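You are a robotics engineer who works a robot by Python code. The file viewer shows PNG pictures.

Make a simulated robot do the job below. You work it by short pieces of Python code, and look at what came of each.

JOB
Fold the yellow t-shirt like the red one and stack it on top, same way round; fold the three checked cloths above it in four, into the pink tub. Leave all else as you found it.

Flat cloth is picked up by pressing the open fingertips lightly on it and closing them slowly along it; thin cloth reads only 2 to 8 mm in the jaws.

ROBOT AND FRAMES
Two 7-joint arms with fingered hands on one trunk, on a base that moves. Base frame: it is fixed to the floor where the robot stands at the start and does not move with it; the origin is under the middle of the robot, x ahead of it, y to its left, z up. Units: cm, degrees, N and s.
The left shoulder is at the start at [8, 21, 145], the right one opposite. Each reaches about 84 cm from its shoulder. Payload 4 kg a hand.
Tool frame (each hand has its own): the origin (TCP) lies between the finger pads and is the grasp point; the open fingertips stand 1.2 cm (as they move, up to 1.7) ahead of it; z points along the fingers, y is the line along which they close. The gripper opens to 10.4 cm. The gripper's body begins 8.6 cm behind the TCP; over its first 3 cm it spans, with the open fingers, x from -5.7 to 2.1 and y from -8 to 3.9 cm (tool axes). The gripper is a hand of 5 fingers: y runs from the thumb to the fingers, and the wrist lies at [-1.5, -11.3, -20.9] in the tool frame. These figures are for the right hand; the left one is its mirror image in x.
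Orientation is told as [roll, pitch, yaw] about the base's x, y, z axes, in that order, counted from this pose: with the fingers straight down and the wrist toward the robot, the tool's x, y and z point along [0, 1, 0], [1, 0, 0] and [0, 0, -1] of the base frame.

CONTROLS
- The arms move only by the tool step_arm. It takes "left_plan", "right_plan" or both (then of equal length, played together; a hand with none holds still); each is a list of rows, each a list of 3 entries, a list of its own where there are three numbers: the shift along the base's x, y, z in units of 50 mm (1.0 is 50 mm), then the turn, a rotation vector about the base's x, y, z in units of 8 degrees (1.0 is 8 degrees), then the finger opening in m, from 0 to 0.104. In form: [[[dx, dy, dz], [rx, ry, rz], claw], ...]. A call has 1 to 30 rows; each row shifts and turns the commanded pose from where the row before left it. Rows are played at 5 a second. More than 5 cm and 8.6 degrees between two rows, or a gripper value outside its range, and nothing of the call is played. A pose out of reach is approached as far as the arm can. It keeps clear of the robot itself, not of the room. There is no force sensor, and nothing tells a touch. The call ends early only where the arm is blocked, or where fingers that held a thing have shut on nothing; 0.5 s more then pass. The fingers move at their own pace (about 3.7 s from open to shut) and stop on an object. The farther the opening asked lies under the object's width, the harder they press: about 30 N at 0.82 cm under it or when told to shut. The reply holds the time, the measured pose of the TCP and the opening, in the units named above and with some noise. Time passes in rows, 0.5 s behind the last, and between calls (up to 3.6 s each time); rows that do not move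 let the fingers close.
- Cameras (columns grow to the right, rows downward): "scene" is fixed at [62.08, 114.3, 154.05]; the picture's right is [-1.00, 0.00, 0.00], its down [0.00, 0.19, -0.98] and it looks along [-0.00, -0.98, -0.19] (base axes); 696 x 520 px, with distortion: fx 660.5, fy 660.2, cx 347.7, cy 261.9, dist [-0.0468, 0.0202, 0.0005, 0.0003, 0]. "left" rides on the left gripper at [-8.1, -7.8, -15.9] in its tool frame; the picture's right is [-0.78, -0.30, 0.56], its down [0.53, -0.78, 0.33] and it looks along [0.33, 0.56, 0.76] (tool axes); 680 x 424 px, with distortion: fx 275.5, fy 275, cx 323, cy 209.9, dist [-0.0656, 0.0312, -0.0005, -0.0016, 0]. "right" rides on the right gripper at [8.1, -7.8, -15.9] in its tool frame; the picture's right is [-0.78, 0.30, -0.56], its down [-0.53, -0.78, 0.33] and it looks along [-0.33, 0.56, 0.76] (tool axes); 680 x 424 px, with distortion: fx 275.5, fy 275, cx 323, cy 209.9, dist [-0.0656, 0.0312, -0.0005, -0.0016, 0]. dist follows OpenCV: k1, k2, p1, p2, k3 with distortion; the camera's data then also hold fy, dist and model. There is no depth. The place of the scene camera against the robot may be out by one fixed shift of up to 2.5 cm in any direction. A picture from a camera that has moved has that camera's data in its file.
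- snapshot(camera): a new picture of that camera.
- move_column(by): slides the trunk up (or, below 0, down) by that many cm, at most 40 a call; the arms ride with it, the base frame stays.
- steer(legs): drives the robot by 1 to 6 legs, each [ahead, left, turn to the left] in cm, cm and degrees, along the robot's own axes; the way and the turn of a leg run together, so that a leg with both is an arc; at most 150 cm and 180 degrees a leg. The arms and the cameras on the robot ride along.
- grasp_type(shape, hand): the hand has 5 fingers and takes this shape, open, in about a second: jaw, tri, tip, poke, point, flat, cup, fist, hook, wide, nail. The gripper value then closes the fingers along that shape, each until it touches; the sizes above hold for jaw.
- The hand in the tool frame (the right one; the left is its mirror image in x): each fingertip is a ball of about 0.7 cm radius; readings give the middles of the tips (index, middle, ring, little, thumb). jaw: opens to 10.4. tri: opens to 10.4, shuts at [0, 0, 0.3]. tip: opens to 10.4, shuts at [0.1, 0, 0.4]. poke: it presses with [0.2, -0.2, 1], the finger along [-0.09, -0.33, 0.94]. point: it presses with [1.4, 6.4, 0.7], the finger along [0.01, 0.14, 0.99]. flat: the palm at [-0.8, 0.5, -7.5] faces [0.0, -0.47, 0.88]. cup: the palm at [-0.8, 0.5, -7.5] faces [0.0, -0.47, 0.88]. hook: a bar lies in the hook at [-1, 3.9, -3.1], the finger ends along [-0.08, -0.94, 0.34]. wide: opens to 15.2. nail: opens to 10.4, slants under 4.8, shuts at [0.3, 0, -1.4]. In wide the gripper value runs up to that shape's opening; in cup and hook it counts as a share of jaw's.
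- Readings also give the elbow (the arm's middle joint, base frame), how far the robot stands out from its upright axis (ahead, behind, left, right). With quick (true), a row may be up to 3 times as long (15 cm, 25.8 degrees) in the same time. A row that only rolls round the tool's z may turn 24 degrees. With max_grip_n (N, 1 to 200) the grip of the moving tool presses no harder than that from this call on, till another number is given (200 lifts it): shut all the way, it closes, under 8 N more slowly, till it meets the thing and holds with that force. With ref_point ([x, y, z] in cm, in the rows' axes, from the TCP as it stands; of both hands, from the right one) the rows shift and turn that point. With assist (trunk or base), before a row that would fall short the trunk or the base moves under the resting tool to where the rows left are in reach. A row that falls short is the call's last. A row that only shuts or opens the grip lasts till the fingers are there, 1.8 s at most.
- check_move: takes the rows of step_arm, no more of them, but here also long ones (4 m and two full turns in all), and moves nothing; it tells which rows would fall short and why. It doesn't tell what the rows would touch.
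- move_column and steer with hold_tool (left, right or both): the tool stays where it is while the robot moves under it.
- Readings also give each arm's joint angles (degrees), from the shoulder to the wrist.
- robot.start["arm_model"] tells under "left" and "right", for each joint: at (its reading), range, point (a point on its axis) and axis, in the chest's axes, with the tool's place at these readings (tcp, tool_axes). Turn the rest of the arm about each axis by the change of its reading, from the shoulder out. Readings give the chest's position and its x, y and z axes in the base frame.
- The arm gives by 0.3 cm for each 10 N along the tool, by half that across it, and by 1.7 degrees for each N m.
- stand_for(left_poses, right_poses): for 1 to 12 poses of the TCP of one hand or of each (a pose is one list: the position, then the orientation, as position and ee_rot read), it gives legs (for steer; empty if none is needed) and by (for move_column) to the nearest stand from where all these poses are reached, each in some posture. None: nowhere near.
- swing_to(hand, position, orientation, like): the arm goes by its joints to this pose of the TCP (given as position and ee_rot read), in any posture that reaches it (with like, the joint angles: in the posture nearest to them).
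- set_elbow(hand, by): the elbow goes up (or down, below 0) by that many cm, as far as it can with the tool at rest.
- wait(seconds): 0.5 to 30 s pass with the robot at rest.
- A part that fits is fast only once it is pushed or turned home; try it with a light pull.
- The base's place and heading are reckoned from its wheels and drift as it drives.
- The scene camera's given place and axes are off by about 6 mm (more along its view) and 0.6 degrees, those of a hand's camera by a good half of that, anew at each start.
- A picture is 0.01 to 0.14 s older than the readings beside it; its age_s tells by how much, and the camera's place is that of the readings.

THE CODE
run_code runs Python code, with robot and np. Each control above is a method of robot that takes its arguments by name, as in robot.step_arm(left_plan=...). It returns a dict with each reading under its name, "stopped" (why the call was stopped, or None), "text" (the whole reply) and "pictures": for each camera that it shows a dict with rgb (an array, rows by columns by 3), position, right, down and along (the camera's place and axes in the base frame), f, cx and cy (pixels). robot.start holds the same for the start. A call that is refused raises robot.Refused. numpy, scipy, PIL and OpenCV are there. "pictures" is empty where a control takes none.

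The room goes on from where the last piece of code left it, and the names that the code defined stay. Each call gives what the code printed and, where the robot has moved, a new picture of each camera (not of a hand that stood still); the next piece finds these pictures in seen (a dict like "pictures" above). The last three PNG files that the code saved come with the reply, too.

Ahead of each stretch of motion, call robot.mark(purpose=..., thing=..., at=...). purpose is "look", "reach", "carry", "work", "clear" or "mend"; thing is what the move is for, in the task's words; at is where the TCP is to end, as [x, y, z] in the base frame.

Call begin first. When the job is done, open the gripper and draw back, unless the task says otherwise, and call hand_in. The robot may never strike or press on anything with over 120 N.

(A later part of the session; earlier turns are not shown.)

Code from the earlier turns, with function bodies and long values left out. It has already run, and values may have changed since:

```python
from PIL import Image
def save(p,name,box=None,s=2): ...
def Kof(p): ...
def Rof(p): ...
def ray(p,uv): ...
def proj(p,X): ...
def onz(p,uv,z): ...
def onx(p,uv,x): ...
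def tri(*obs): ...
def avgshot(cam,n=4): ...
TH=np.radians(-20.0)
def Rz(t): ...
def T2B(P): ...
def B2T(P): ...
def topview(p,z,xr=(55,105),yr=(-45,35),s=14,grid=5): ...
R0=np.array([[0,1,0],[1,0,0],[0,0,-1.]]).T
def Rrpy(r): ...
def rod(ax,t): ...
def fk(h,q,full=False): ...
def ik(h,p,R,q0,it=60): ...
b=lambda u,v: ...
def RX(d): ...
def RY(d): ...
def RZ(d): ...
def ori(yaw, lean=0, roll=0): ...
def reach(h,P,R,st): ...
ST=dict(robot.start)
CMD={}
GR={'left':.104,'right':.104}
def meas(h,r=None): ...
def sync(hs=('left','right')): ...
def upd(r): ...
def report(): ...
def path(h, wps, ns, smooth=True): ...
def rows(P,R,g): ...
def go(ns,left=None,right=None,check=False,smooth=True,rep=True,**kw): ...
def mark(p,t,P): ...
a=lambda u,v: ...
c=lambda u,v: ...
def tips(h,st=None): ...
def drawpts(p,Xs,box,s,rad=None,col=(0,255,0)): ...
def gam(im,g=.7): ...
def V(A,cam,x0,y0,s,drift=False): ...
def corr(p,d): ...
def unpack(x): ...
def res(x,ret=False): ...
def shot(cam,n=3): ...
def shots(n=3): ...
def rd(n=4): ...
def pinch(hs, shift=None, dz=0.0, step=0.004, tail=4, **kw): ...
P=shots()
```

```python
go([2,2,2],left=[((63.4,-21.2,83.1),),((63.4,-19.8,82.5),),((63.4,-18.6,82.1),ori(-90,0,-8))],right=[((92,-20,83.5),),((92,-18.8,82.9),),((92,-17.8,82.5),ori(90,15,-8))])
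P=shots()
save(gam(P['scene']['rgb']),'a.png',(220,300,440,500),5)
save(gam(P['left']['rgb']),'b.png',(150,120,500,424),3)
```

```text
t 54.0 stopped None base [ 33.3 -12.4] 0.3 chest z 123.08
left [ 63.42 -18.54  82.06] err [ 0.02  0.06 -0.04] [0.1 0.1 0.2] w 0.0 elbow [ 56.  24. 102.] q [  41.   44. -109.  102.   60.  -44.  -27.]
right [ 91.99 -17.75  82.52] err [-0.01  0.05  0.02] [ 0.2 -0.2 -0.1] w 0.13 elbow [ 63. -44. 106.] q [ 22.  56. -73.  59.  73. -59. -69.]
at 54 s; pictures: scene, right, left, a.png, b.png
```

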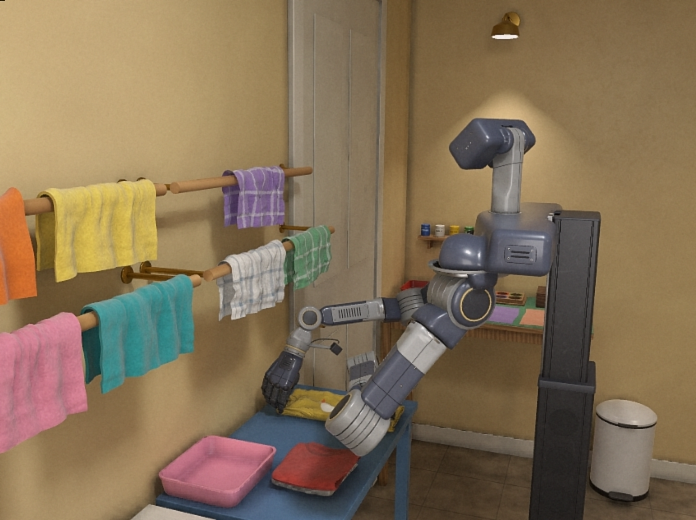

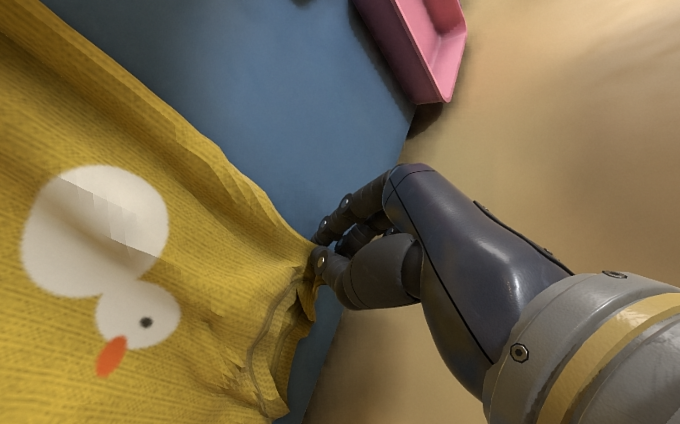

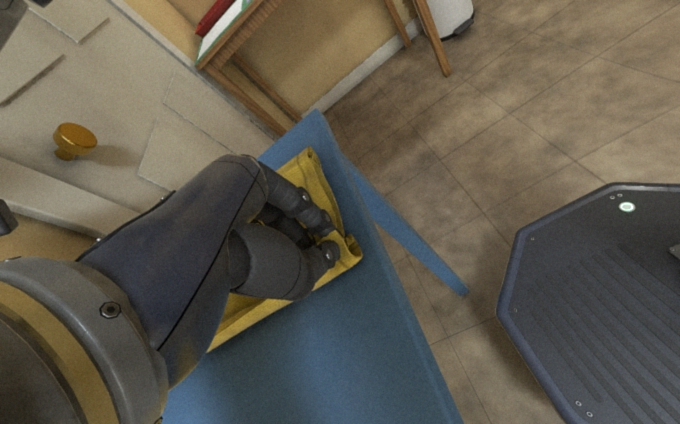

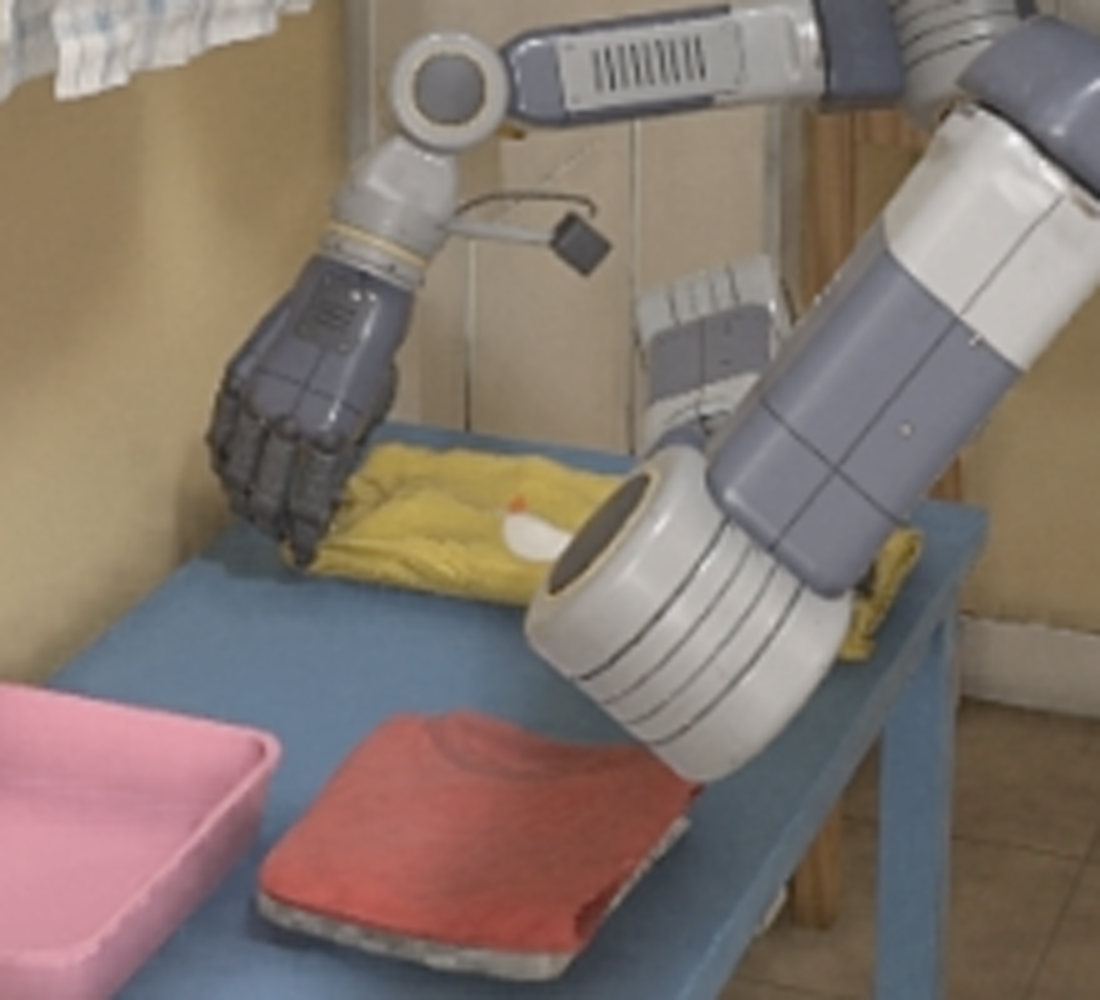

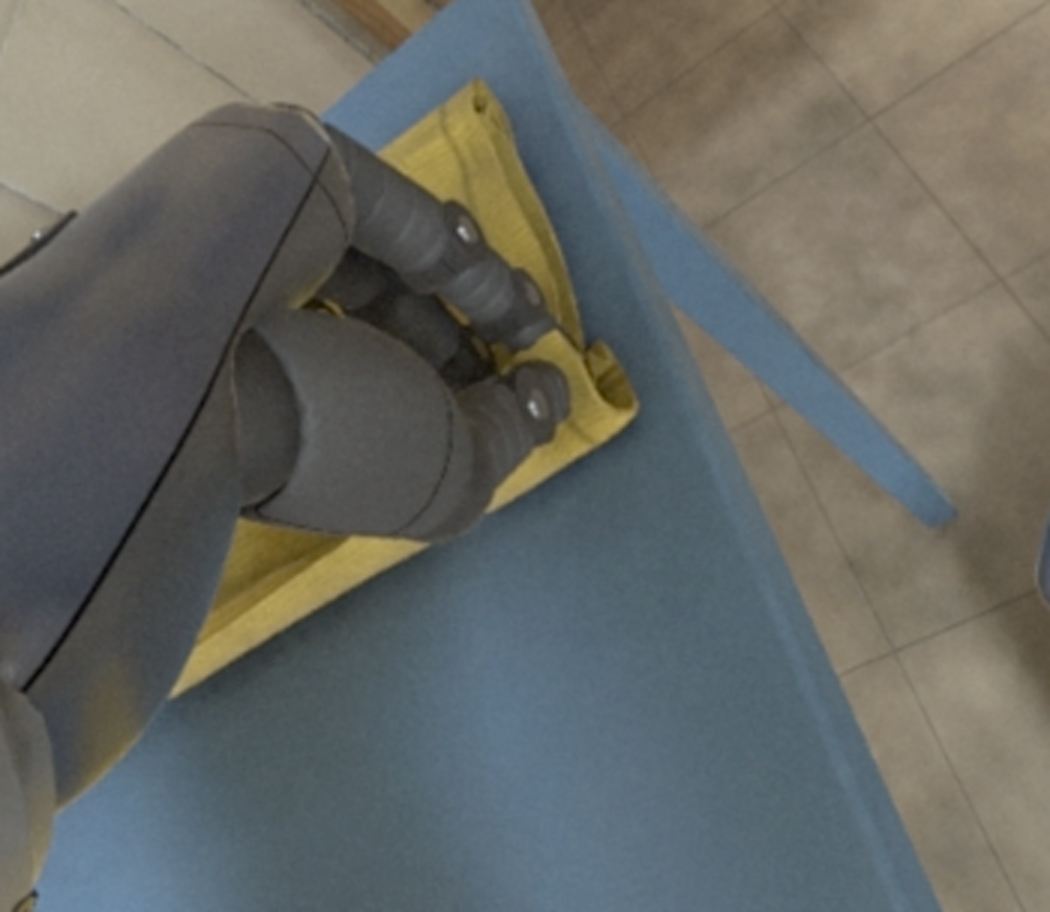

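```python
mark('clear','yellow t-shirt',(76,-32,92))
go([2,4,3,8],left=[((63.4,-18.4,82.1),None,.014),((63.4,-16.8,82.5),None,.03),((63.6,-16.5,86),ori(-90,0,-6),.036),((69,-14,93),ori(-45,0,-8),.04)],
   right=[((92,-17.6,82.5),None,.014),((92,-16.0,82.9),None,.03),((91.5,-16.5,86.5),ori(90,15,-4),.036),((77,-34,93),ori(45,5,8),.04)])
P=shots()
Image.fromarray(np.hstack([topview(P[k],81,xr=(55,102),yr=(-42,-5),s=16) for k in ('left','right')])).save('a.png')
save(gam(P['scene']['rgb']),'b.png',(220,320,440,500),5)
```

```text
t 59.6 stopped None base [ 33.3 -12.4] 0.3 chest z 123.05
left [ 68.96 -14.01  93.01] err [-0.04 -0.01  0.01] [-0.1 -0.2  0. ] w 3.98 elbow [ 53.  24. 100.] q [ 45.  38. -94. 122.  30. -71.  25.]
right [ 76.95 -33.98  92.99] err [-0.05  0.02 -0.01] [-0.2  0.   0.2] w 3.85 elbow [ 41. -51.  99.] q [ 84.  37. -77. 109.  67. -75. -34.]
at 60 s; pictures: scene, right, left, a.png, b.png
```

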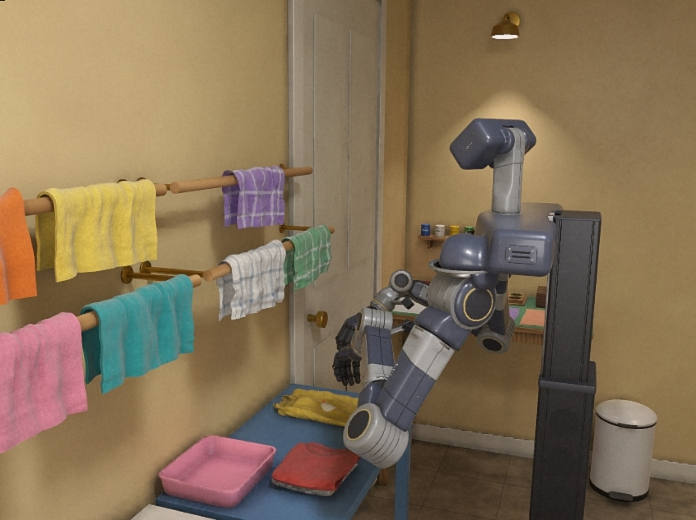

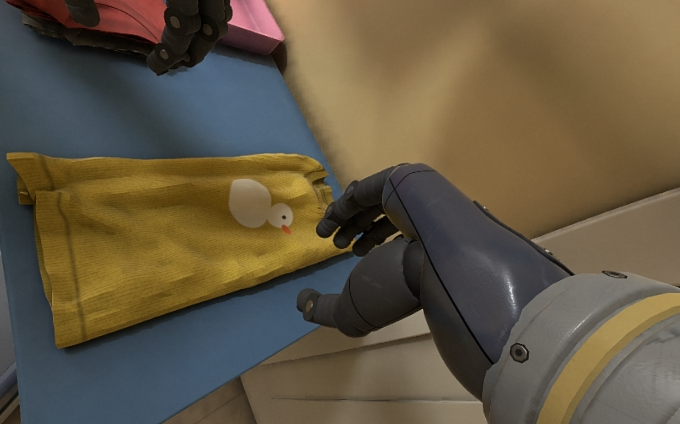

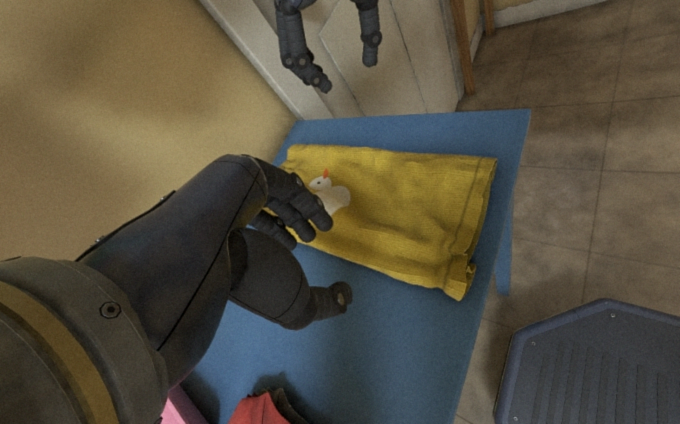

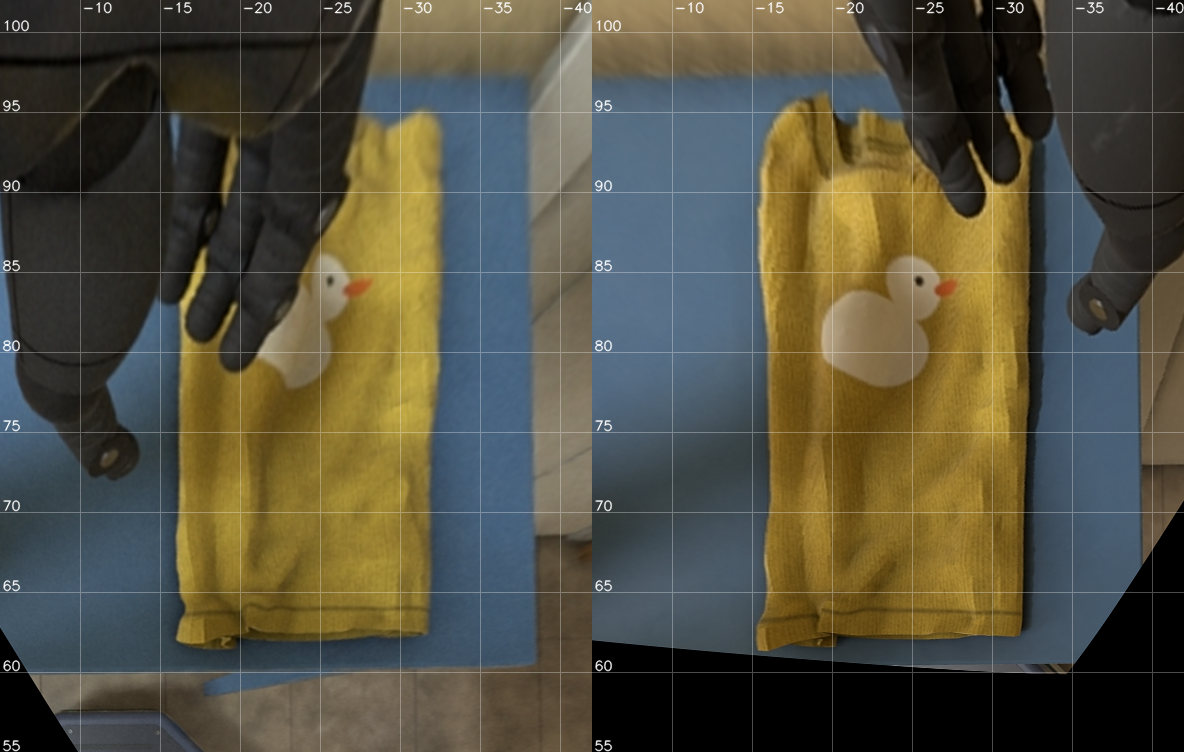

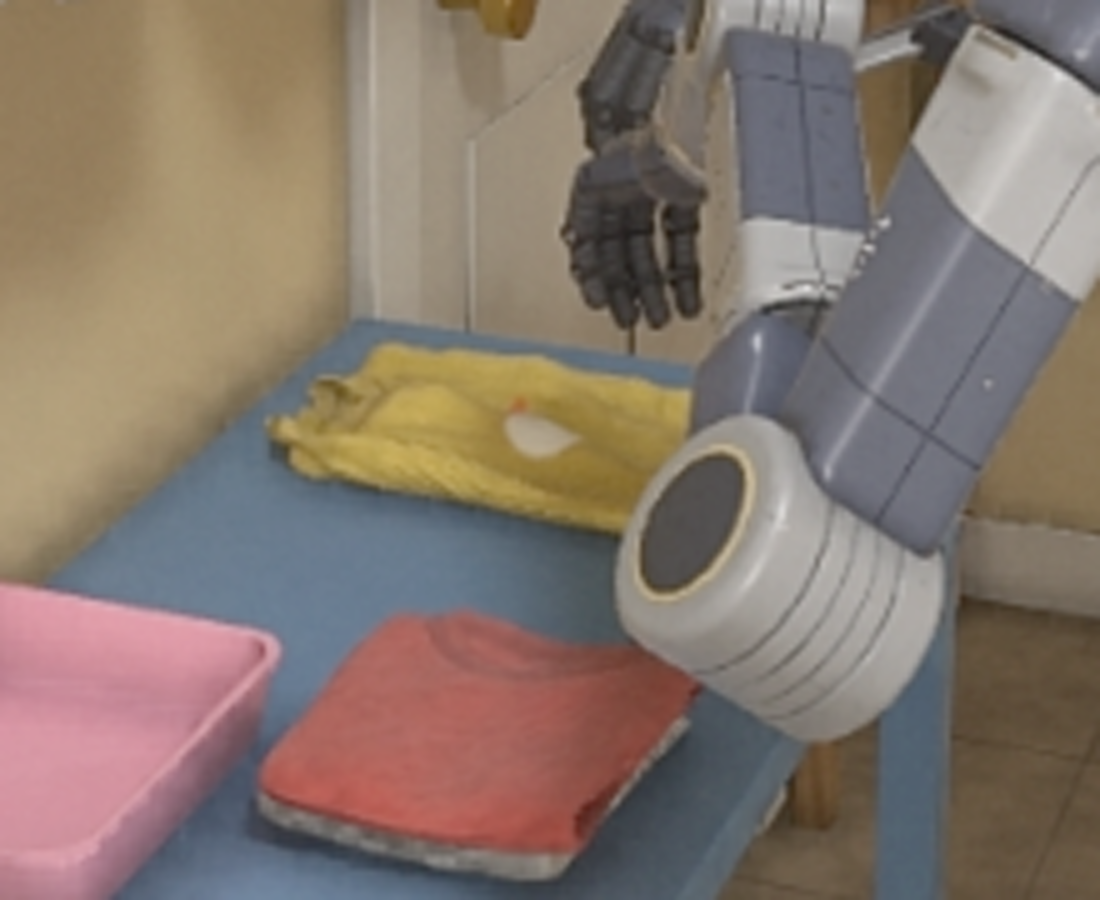

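```python
def spheres(h,P,R,g=0.0):
    s=1 if h=='right' else -1
    L=[(8.4,-8.3,-16.6,2.6),(5,-7.8,-16,1.0),(-1.5,-6.2,-14,4.2),(-1.5,-9,-17.8,4.3),(-1.5,-11.3,-20.9,4.5),(-1.5,-2,-9.5,3.9),(.6,2+g/3,-6,1.6),(-1.1,2.4+g/3,-6,1.6),(-4,2+g/3,-6,1.6),(.6,2.2+g/2,-2.5,1.1),(-2.7,2.4+g/2,-2.5,1.1),(0,-3-g/3,-5,1.8)]
    L=np.array(L);L[:,0]*=s
    return np.array(P)+L[:,:3]@R.T,L[:,3]
def armsph(pts):
    up=[pts[1]+(pts[3]-pts[1])*t for t in np.linspace(.3,1,5)];fo=[pts[3]+(pts[5]-pts[3])*t for t in np.linspace(.15,.9,6)]
    return np.array(up+fo),np.array([5.2,5.2,5.2,5.5,6.5,5,4.5,4,3.8,3.6,3.6])
def gap(A,B): return (np.linalg.norm(A[0][:,None]-B[0][None],axis=2)-A[1][:,None]-B[1][None]).min()
def cat(A,B): return np.r_[A[0],B[0]],np.r_[A[1],B[1]]
BOX=dict(white=((83.2,-1.5,115.5),(88,21.5,131)),green=((83.4,-31,116.3),(88,-8,131)),purple=((89.3,-15.5,131),(94,7.2,147)),rail=((84,-37,126),(87,26,129.5)),uprail=((90,-37,142),(93,26,145.5)),wall=((98.5,-200,0),(120,200,250)),tub=((81.5,7.3,80),(98.5,27.5,85.5)),table=((60,-39.5,60),(99,90,80)))
def boxgap(A,skip=()):
    out={}
    for k,(lo,hi) in BOX.items():
        if k in skip: continue
        d=np.linalg.norm(np.maximum(0,np.maximum(np.array(lo)-A[0],A[0]-np.array(hi))),axis=1)-A[1];out[k]=d.min()
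    k=min(out,key=out.get);return round(out[k],1),k
def pair(C,yaw,tilt,sep,a=(20,20),b=(10,10)):
    F=RZ(yaw);Tl=RY(-tilt)
    return {'left':(np.array(C)+F@[0,sep/2,0],F@Tl@RX(-b[0])@RZ(-a[0])@R0),'right':(np.array(C)+F@[0,-sep/2,0],F@Tl@RX(b[1])@RZ(a[1])@R0)}
for a_,b_ in (((20,20),(10,10)),((15,15),(15,15)),((10,30),(10,12)),((0,0),(20,20)),((25,25),(8,8)),((5,35),(8,12))):
    p=pair((78.2,-24.1,82),0,0,11.3,a_,b_);print(a_,b_,round(gap(spheres('left',*p['left']),spheres('right',*p['right'])),1))
def evalp(p,st):
    o={};A={}
    for h in p:
        sc,q,pts=reach(h,*p[h],st);A[h]=cat(spheres(h,*p[h]),armsph(pts));o[h]=round(sc)
    return o['left'],o['right'],round(gap(A['left'],A['right']),1),boxgap(cat(A['left'],A['right']),('table',))
for st in [(33,10,123,-30),(33,25,123,-30),(33,25,123,-50),(33,38,123,-30),(33,38,123,-55),(33,50,123,-50),(33,38,132,-50)]:
    print(st,[evalp(pair(C,-90,t,11.3,(10,30),(10,12)),st) for C,t in (((71.3,0,101),35),((71.3,15,86),25))])
```

```text
(20, 20) (10, 10) 1.9
(15, 15) (15, 15) 3.2
(10, 30) (10, 12) 2.9
(0, 0) (20, 20) 1.7
(25, 25) (8, 8) 2.6
(5, 35) (8, 12) 2.7
(33, 10, 123, -30) [(35, 2, np.float64(1.3), (np.float64(-0.1), 'white')), (8, -1, np.float64(0.5), (np.float64(3.0), 'tub'))]
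(33, 25, 123, -30) [(59, 7, np.float64(2.9), (np.float64(-0.1), 'white')), (32, 2, np.float64(2.9), (np.float64(3.0), 'tub'))]
(33, 25, 123, -50) [(26, 13, np.float64(2.9), (np.float64(-0.1), 'white')), (6, 8, np.float64(-8.1), (np.float64(3.0), 'tub'))]
(33, 38, 123, -30) [(65, 29, np.float64(2.9), (np.float64(-0.1), 'white')), (59, 17, np.float64(2.9), (np.float64(3.0), 'tub'))]
(33, 38, 123, -55) [(46, 29, np.float64(2.9), (np.float64(-0.1), 'white')), (26, 23, np.float64(1.1), (np.float64(3.0), 'tub'))]
(33, 50, 123, -50) [(62, 28, np.float64(2.9), (np.float64(-0.1), 'white')), (52, 23, np.float64(2.9), (np.float64(3.0), 'tub'))]
(33, 38, 132, -50) [(55, 17, np.float64(2.9), (np.float64(-0.1), 'white')), (20, 20, np.float64(2.9), (np.float64(3.0), 'tub'))]
at 60 s; pictures: none, as the robot has not moved
```

```python
AB=dict(a=(10,22),b=(13,13))
def PW(C,yaw,tilt,sep,g=None,**k):
    p=pair(C,yaw,tilt,sep,**(k or AB));return {h:(p[h][0],p[h][1],g) for h in p}
def go2(ns,ws,**kw): return go(ns,left=[w['left'] for w in ws],right=[w['right'] for w in ws],**kw)
p=pair((78.2,-24.1,82),0,0,11.3,**AB);print(gap(spheres('left',*p['left']),spheres('right',*p['right'])))
ws=[PW((78.2,-24.1,85),0,0,12,.045),PW((78.2,-24.1,81.75),0,0,11.3,.045)]
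go2([6,3],ws,check=True)
mark('reach','yellow t-shirt, middle line',(78.2,-24.1,81.7))
go2([6,3],ws)
print({h:ST[h+'_fingertips'] for h in ('left','right')})
P=shots()
Image.fromarray(np.hstack([drawpts(P['left'],[],(200,120,450,400),3),drawpts(P['right'],[],(200,120,450,400),3)])).save('a.png')
```

```text
2.464738408844196
left_plan rows 9 max step 3.0 cm 5.9 deg
right_plan rows 9 max step 1.8 cm 4.0 deg
every row is in reach
left fingertips at the last pose, as now bent (base frame): [[69.2, -46.0, 81.6], [70.1, -44.6, 81.2], [71.0, -43.1, 81.1], [71.9, -41.6, 82.1], [64.8, -42.8, 81.4]]
right fingertips at the last pose, as now bent (base frame): [[66.0, -54.0, 81.8], [66.1, -55.6, 81.4], [66.2, -57.4, 81.5], [66.3, -59.1, 82.3], [60.5, -54.7, 81.3]]
t 61.8 stopped None base [ 33.3 -12.4] 0.3 chest z 123.07
left [ 78.17 -18.45  81.79] err [-0.03  0.    0.04] [ 0.1  0.  -0.1] w 4.47 elbow [53. 16. 96.] q [ 21.  27. -78.  92.   2. -63.  58.]
right [ 78.15 -29.78  81.8 ] err [-0.05 -0.03  0.05] [-0.1  0.   0. ] w 4.34 elbow [ 39. -42.  95.] q [ 94.  18. -94. 100.  43. -62. -19.]
{'left': [[-0.66, 2.87, 0.41], [1.15, 2.97, 0.37], [2.63, 3.04, 0.09], [4.38, 3.0, -1.22], [-0.04, -3.0, 0.3]], 'right': [[0.59, 2.91, 0.34], [-1.16, 2.91, 0.34], [-2.84, 2.99, 0.05], [-4.19, 3.19, -1.23], [0.13, -2.94, 0.29]]}
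at 62 s; pictures: scene, right, left, a.png
```

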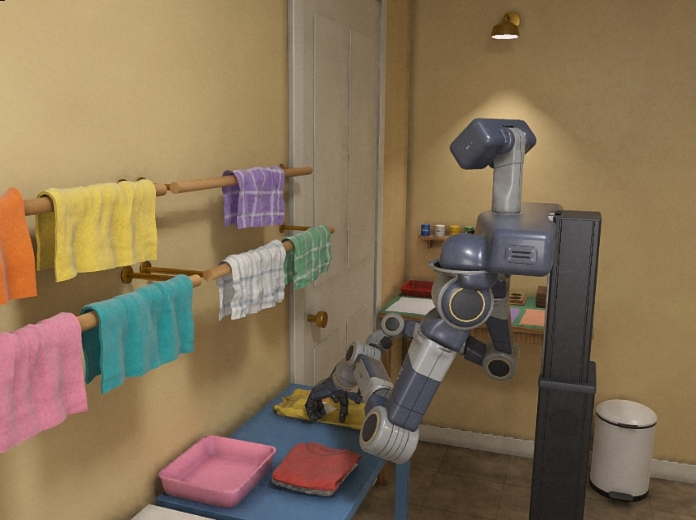

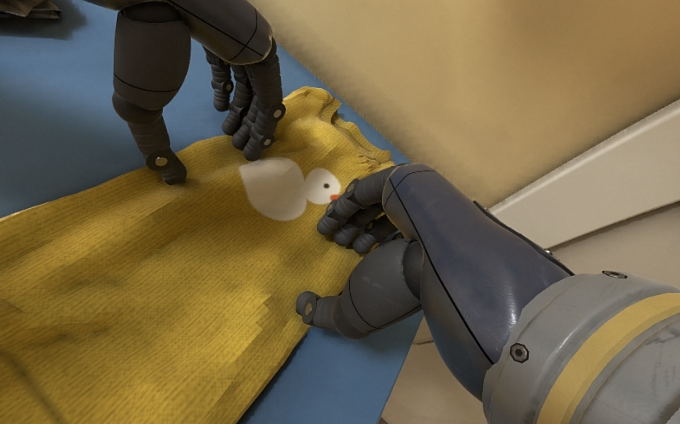

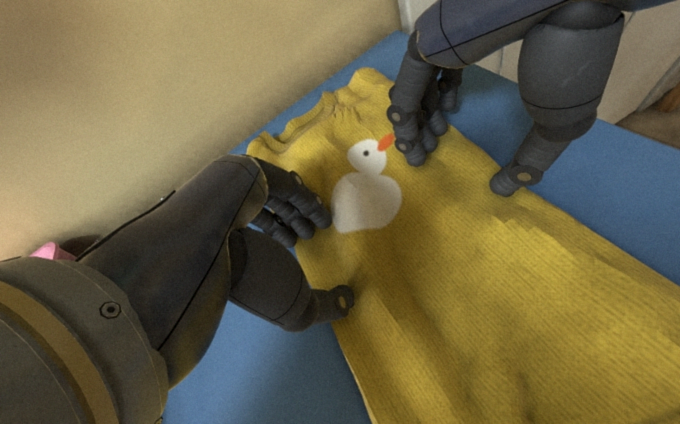

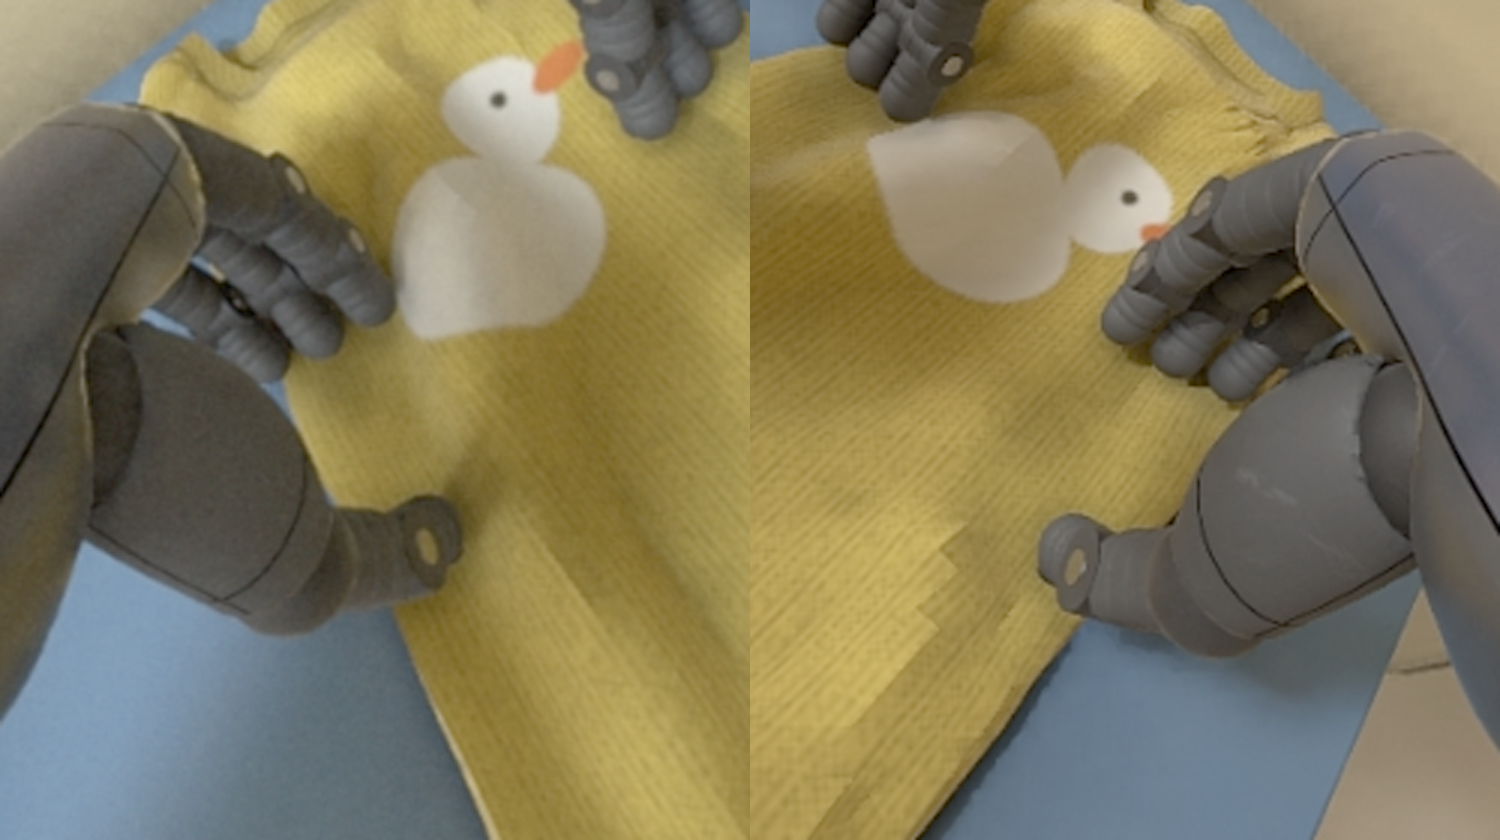

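```python
go2([2],[PW((78.2,-24.0,81.2),0,0,11.1,.045)])
print({h:ST[h+'_fingertips'] for h in ('left','right')})
mark('work','yellow t-shirt, pinch middle line',(78.2,-24,81.3))
r=pinch(('left','right'))
P=shots()
Image.fromarray(np.hstack([drawpts(P['left'],[],(230,100,560,400),2.5),drawpts(P['right'],[],(120,100,450,400),2.5)])).save('a.png')
```

```text
t 62.7 stopped None base [ 33.3 -12.4] 0.3 chest z 123.08
left [ 78.17 -18.46  81.62] err [-0.03 -0.01  0.42] [-0.  -0.3 -0.2] w 4.58 elbow [53. 16. 96.] q [ 21.  27. -78.  91.   2. -62.  58.]
right [ 78.08 -29.63  81.64] err [-0.12 -0.08  0.44] [-0.2  0.1 -0. ] w 4.45 elbow [ 39. -42.  95.] q [ 94.  18. -94. 100.  42. -62. -19.]
{'left': [[-0.66, 2.87, 0.41], [1.12, 3.03, 0.25], [2.81, 3.06, -0.02], [4.38, 3.0, -1.22], [-0.04, -3.0, 0.3]], 'right': [[0.59, 2.91, 0.34], [-1.05, 3.03, 0.38], [-2.84, 2.99, 0.05], [-4.19, 3.19, -1.23], [-0.13, -3.0, 0.31]]}
t 67.7 stopped None base [ 33.3 -12.4] 0.3 chest z 123.07
left [ 78.22 -18.52  81.55] err [ 0.02 -0.07  0.35] [-0.1 -0.4 -0.3] w 0.96 elbow [53. 16. 96.] q [ 21.  27. -78.  91.   2. -62.  58.]
right [ 78.17 -29.43  81.5 ] err [-0.03  0.12  0.3 ] [ 0.  -0.3  0.1] w 0.91 elbow [ 39. -42.  94.] q [ 94.  18. -95. 100.  42. -62. -19.]
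{'left': [[-0.12, 1.31, 0.4], [1.08, 1.41, 0.29], [2.7, 0.84, 0.04], [4.18, 0.98, -1.26], [-0.01, -0.13, -0.05]], 'right': [[0.1, 1.28, 0.39], [-1.07, 1.23, 0.3], [-2.7, 0.78, -0.08], [-4.31, 1.02, -1.24], [0.01, -0.16, -0.04]]}
at 68 s; pictures: scene, right, left, a.png
```

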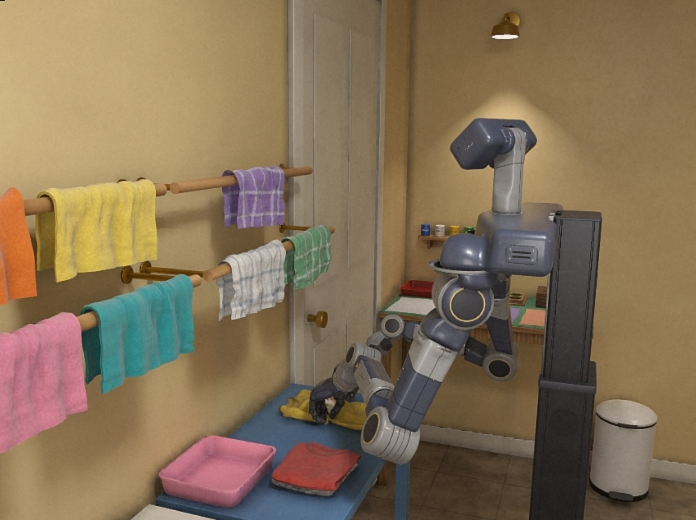

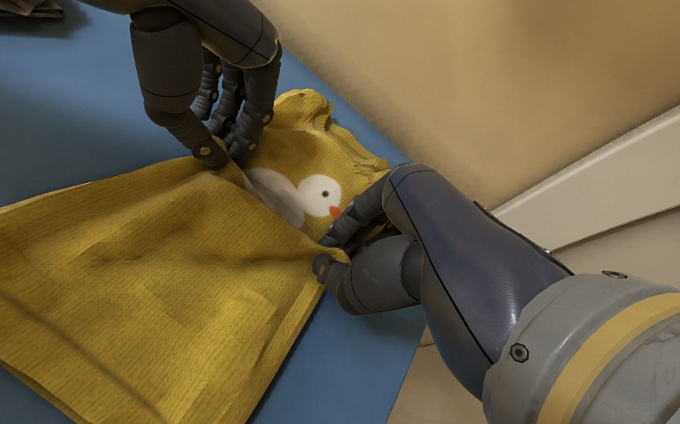

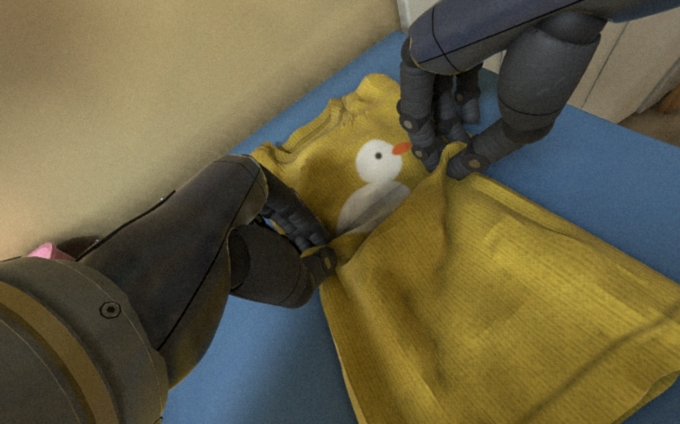

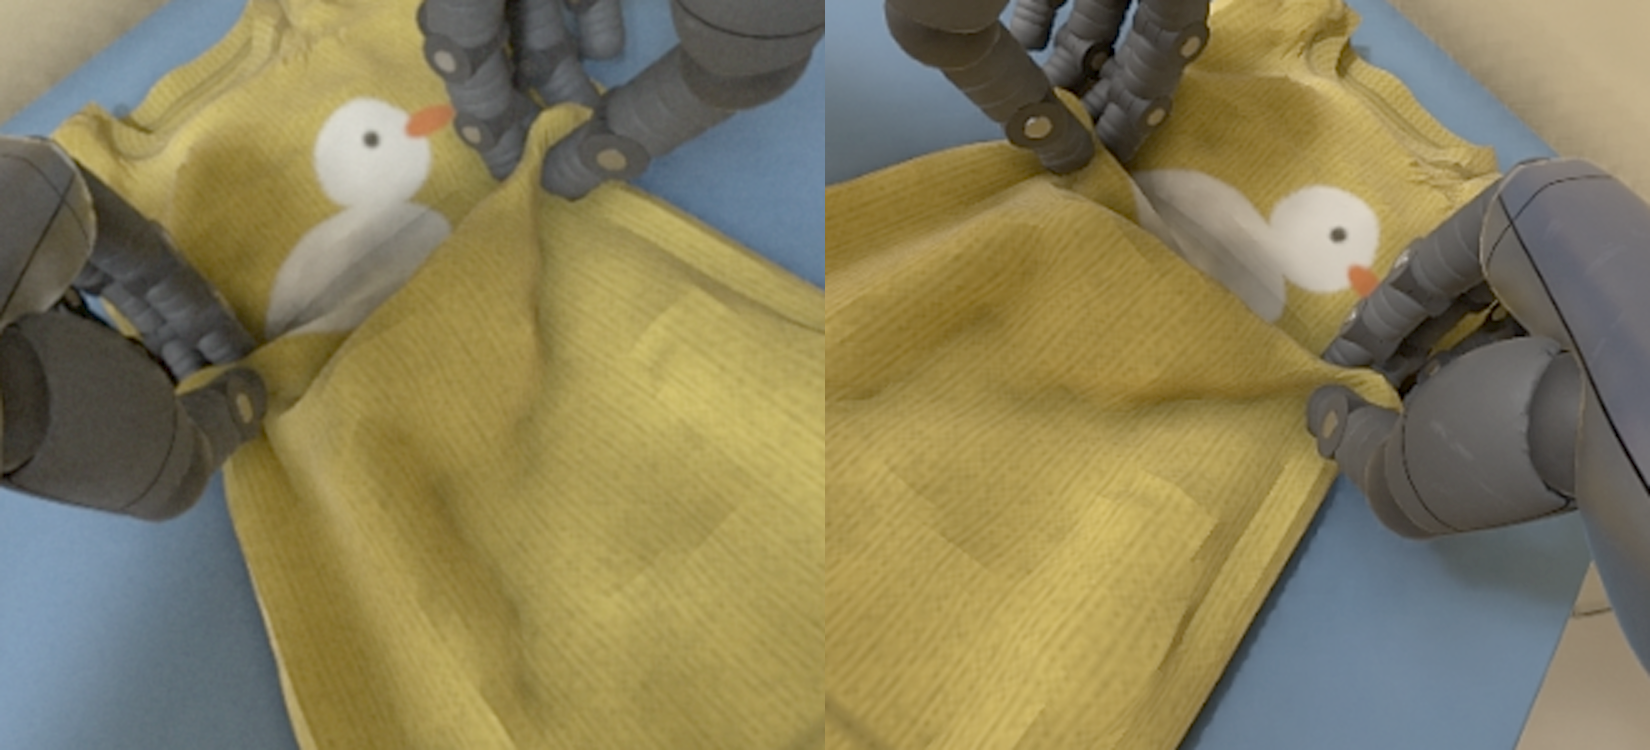

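```python
mark('work','yellow t-shirt, fold in half',(78,-24,100))
go2([2,5,5],[PW((78.2,-24,83),0,0,11.2),PW((78.2,-24,91),0,8,11.6),PW((78.2,-24,99.5),0,25,11.7)])
P=shots()
save(gam(P['scene']['rgb']),'a.png',(250,280,450,480),5)
```

```text
t 70.7 stopped None base [ 33.3 -12.4] 0.3 chest z 123.04
left [ 78.15 -18.18  99.54] err [-0.05 -0.03  0.04] [ 0.   0.1 -0.2] w 0.65 elbow [56. 16. 98.] q [ 17.  34. -80. 116. -16. -79.  61.]
right [ 78.13 -29.84  99.58] err [-0.07  0.01  0.08] [-0.3  0.  -0.1] w 0.39 elbow [ 37. -42.  95.] q [105.  18. -94. 127.  46. -63. -20.]
at 73 s; pictures: scene, right, left, a.png
```

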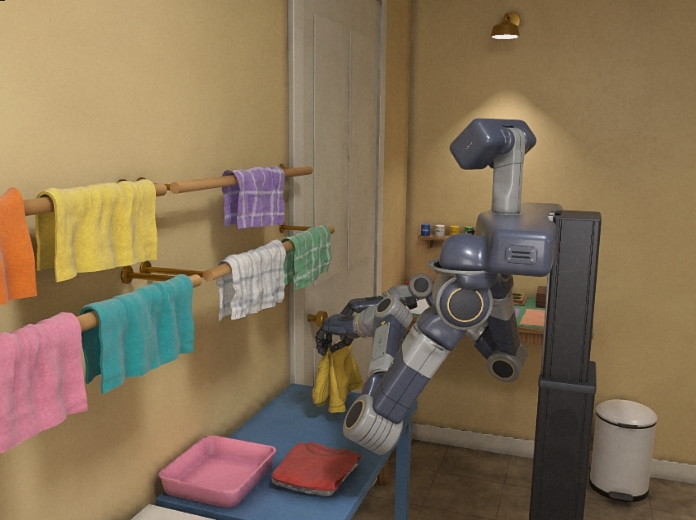

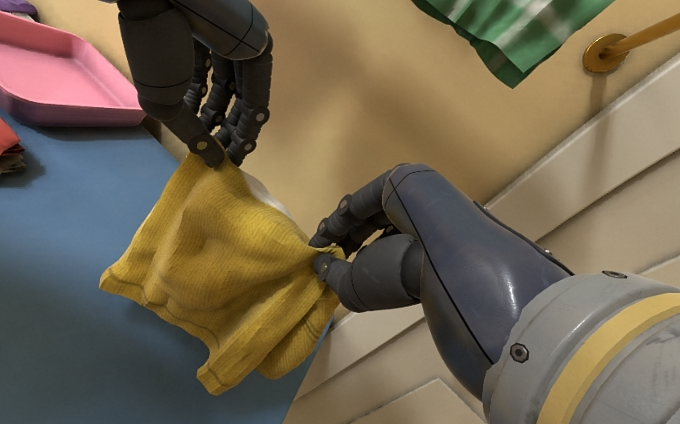

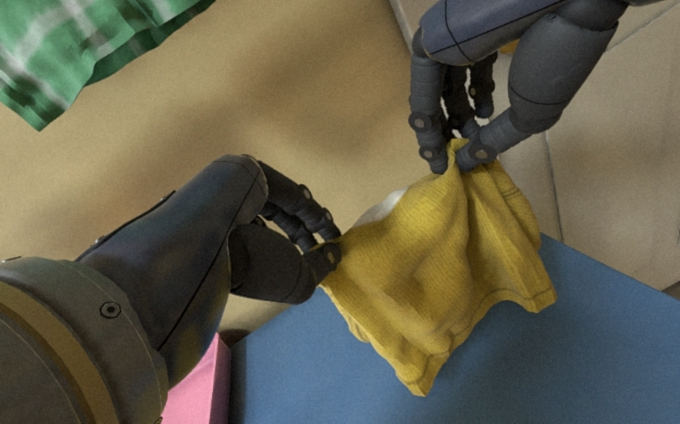

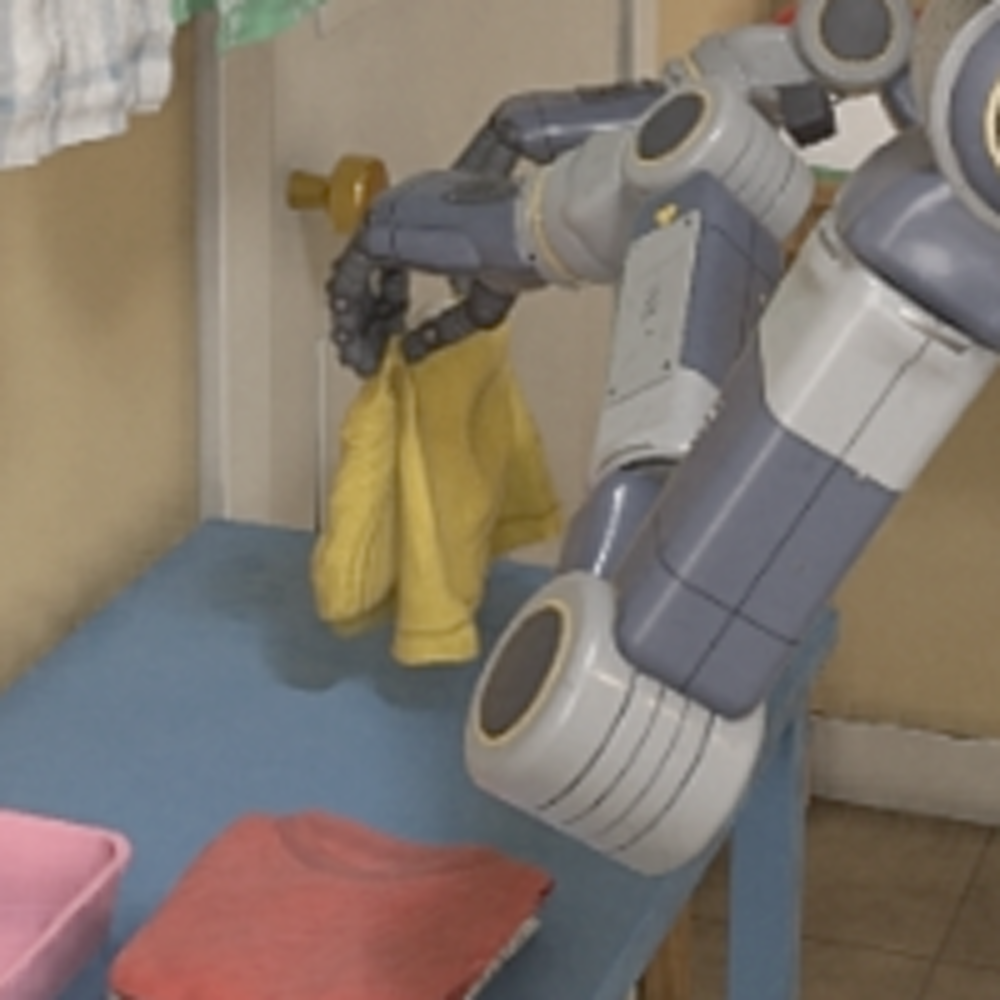

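```python
def T3(*obs):
    X,e=tri(*obs);return B2T(X).round(1),e
print(T3((P['left'],(421,395)),(P['right'],(100,285))),T3((P['left'],(556,299)),(P['right'],(216,394))),T3((P['left'],(535,312)),(P['right'],(198,375))))
def stand(): 
    b=B2T(list(ST['robot x, y, heading'][:2])+[0]);return (b[0],b[1],ST['chest position'][2],ST['robot x, y, heading'][2]-np.degrees(TH))
def simarm(h,Ps,Rs,st=None,q0=None):
    st=st or stand();bx,by,zc,hd=st;Rb=RZ(hd);o=np.array([bx,by,zc])+Rb@[.3,-.2,0];q=np.array(ST[h+'_joint angles'] if q0 is None else q0,float);out=[]
    for p,R in zip(Ps,Rs):
        q,e,mg,pts=ik(h,Rb.T@(p-o),Rb.T@R,q,14);out.append((q,e,mg,cat(spheres(h,p,R),armsph(pts@Rb.T+o))))
    return out
def audit(pp,st=None,skip=('table',)):
    S={h:simarm(h,pp[h][0],pp[h][1],st) for h in pp}
    for h in S: print(h,'ik err %.2f margin %.0f'%(max(s[1] for s in S[h]),min(s[2] for s in S[h])),'box',min(boxgap(s[3],skip) for s in S[h]),'arm-table',min(boxgap((s[3][0][12:],s[3][1][12:])) for s in S[h]),'q',S[h][-1][0].round())
    if len(S)==2: print('arms gap %.1f'%min(gap(a[3],b[3]) for a,b in zip(S['left'],S['right'])))
    return S
ws=[PW((80,-24.5,101),-20,33,11.7),PW((82,-25.5,101.5),-40,38,11.7),PW((83.3,-26.5,101.5),-60,42,11.7)]
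pp=go2([4,4,4],ws,check=True);S=audit(pp)
s0=stand();s1=(30,38,s0[2],-30)
for t in np.linspace(0,1,6):
    s=np.array(s0)*(1-t)+np.array(s1)*t
    A=cat(S['left'][-1][3],S['right'][-1][3]);f=lambda X:(X-[s0[0],s0[1],0])@RZ(s[3]-s0[3]).T+[s[0],s[1],0]
    print(t,f(np.array([83.3,-26.5,101.5])).round(1),boxgap((f(A[0]),A[1])))
```

```text
(array([ 74.1, -17.5,  84.1]), [0.02, 0.02]) (array([ 74.1, -31.3,  85.7]), [0.07, 0.07]) (array([ 73.8, -29.1,  86.2]), [0.04, 0.04])
left_plan rows 12 max step 1.1 cm 5.4 deg
right_plan rows 12 max step 0.5 cm 5.4 deg
every row is in reach
left fingertips at the last pose, as now bent (base frame): [[74.1, -53.6, 102.1], [76.0, -53.6, 102.0], [77.7, -53.1, 101.8], [79.4, -52.5, 102.7], [74.6, -52.3, 101.6]]
right fingertips at the last pose, as now bent (base frame): [[64.7, -54.9, 101.9], [63.1, -56.0, 102.1], [61.4, -56.2, 102.1], [59.8, -56.5, 103.3], [63.4, -54.5, 101.6]]
left ik err 0.00 margin 26 box (np.float64(0.2), 'white') arm-table (np.float64(0.2), 'white') q [  18.   89. -121.   70.   42.   33.   52.]
right ik err 0.00 margin 0 box (np.float64(9.6), 'green') arm-table (np.float64(15.6), 'table') q [ 59. -10. -96. 117. -82. -75.  53.]
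arms gap 2.8
0.0 [ 83.3 -26.5 101.5] (np.float64(0.2), 'white')
0.2 [ 80.9 -21.6 101.5] (np.float64(-0.2), 'white')
0.4 [ 77.9 -16.5 101.5] (np.float64(-0.8), 'white')
0.6000000000000001 [ 74.4 -11.2 101.5] (np.float64(-0.7), 'white')
0.8 [ 70.5  -5.5 101.5] (np.float64(0.7), 'white')
1.0 [ 66.1   0.6 101.5] (np.float64(2.9), 'white')
at 73 s; pictures: scene
```

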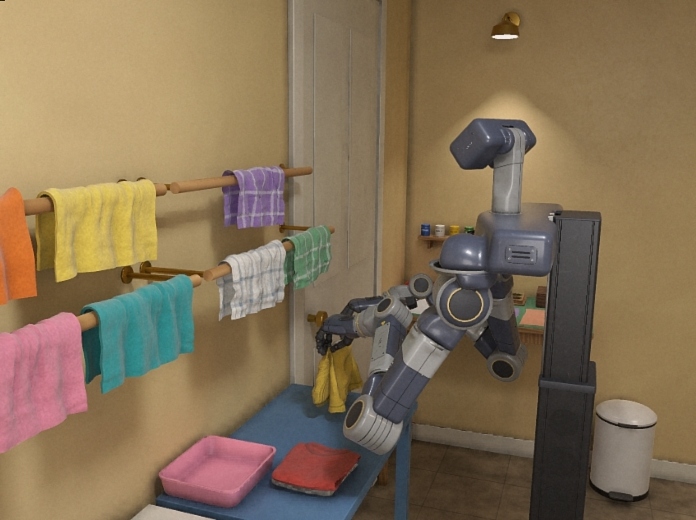

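```python
def arc_to(X,Y,hd):
    s=stand();th=hd-s[3];d=RZ(-(s[3]+th/2))@np.array([X-s[0],Y-s[1],0]);k=np.sinc(np.radians(th/2)/np.pi)
    return [float(d[0]/k),float(d[1]/k),float(th)]
def drive(X,Y,hd,**kw):
    r=upd(robot.steer(legs=[arc_to(X,Y,hd)],**kw));sync();report();return r
ws=[PW((78.8,-24.3,101.5),-14,32,11.7),PW((79.5,-24.8,102),-30,38,11.7)]
mark('carry','yellow t-shirt',(71.3,0,101))
go2([3,4],ws)
bx=[boxgap((np.array([B2T(ST[h+'_elbow'])]),np.array([6.5]))) for h in ('left','right')];print(bx)
assert bx[0][0]>4
r=drive(30,38,-30)
P=shots();P4=P
save(gam(P['scene']['rgb']),'a.png',(200,280,450,520),4)
```

```text
t 75.0 stopped None base [ 33.3 -12.4] 0.3 chest z 123.1
left [ 82.43 -19.7  102.02] err [0.   0.04 0.02] [0.  0.1 0.2] w 0.47 elbow [ 58.  25. 104.] q [ 38.  49. -90. 108.  13. -31.  42.]
right [ 76.57 -29.78 102.06] err [-0.    0.09  0.06] [-0.1 -0.   0.1] w 0.18 elbow [ 36. -50.  98.] q [ 102.   32. -136.  137.  -38.  -63.   54.]
[(np.float64(17.1), 'table'), (np.float64(25.1), 'table')]
t 78.9 stopped None base [29.4 38.4] -29.2 chest z 123.1
left [ 68.2    7.5  102.04] err [0. 0. 0.] [0. 0. 0.] w 0.26 elbow [ 69.  58. 104.] q [ 38.  49. -90. 108.  13. -32.  42.]
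right [ 58.14   1.59 102.05] err [0. 0. 0.] [0. 0. 0.] w 0.18 elbow [14.  4. 98.] q [ 102.   32. -136.  137.  -38.  -63.   53.]
at 87 s; pictures: scene, right, left, a.png
```

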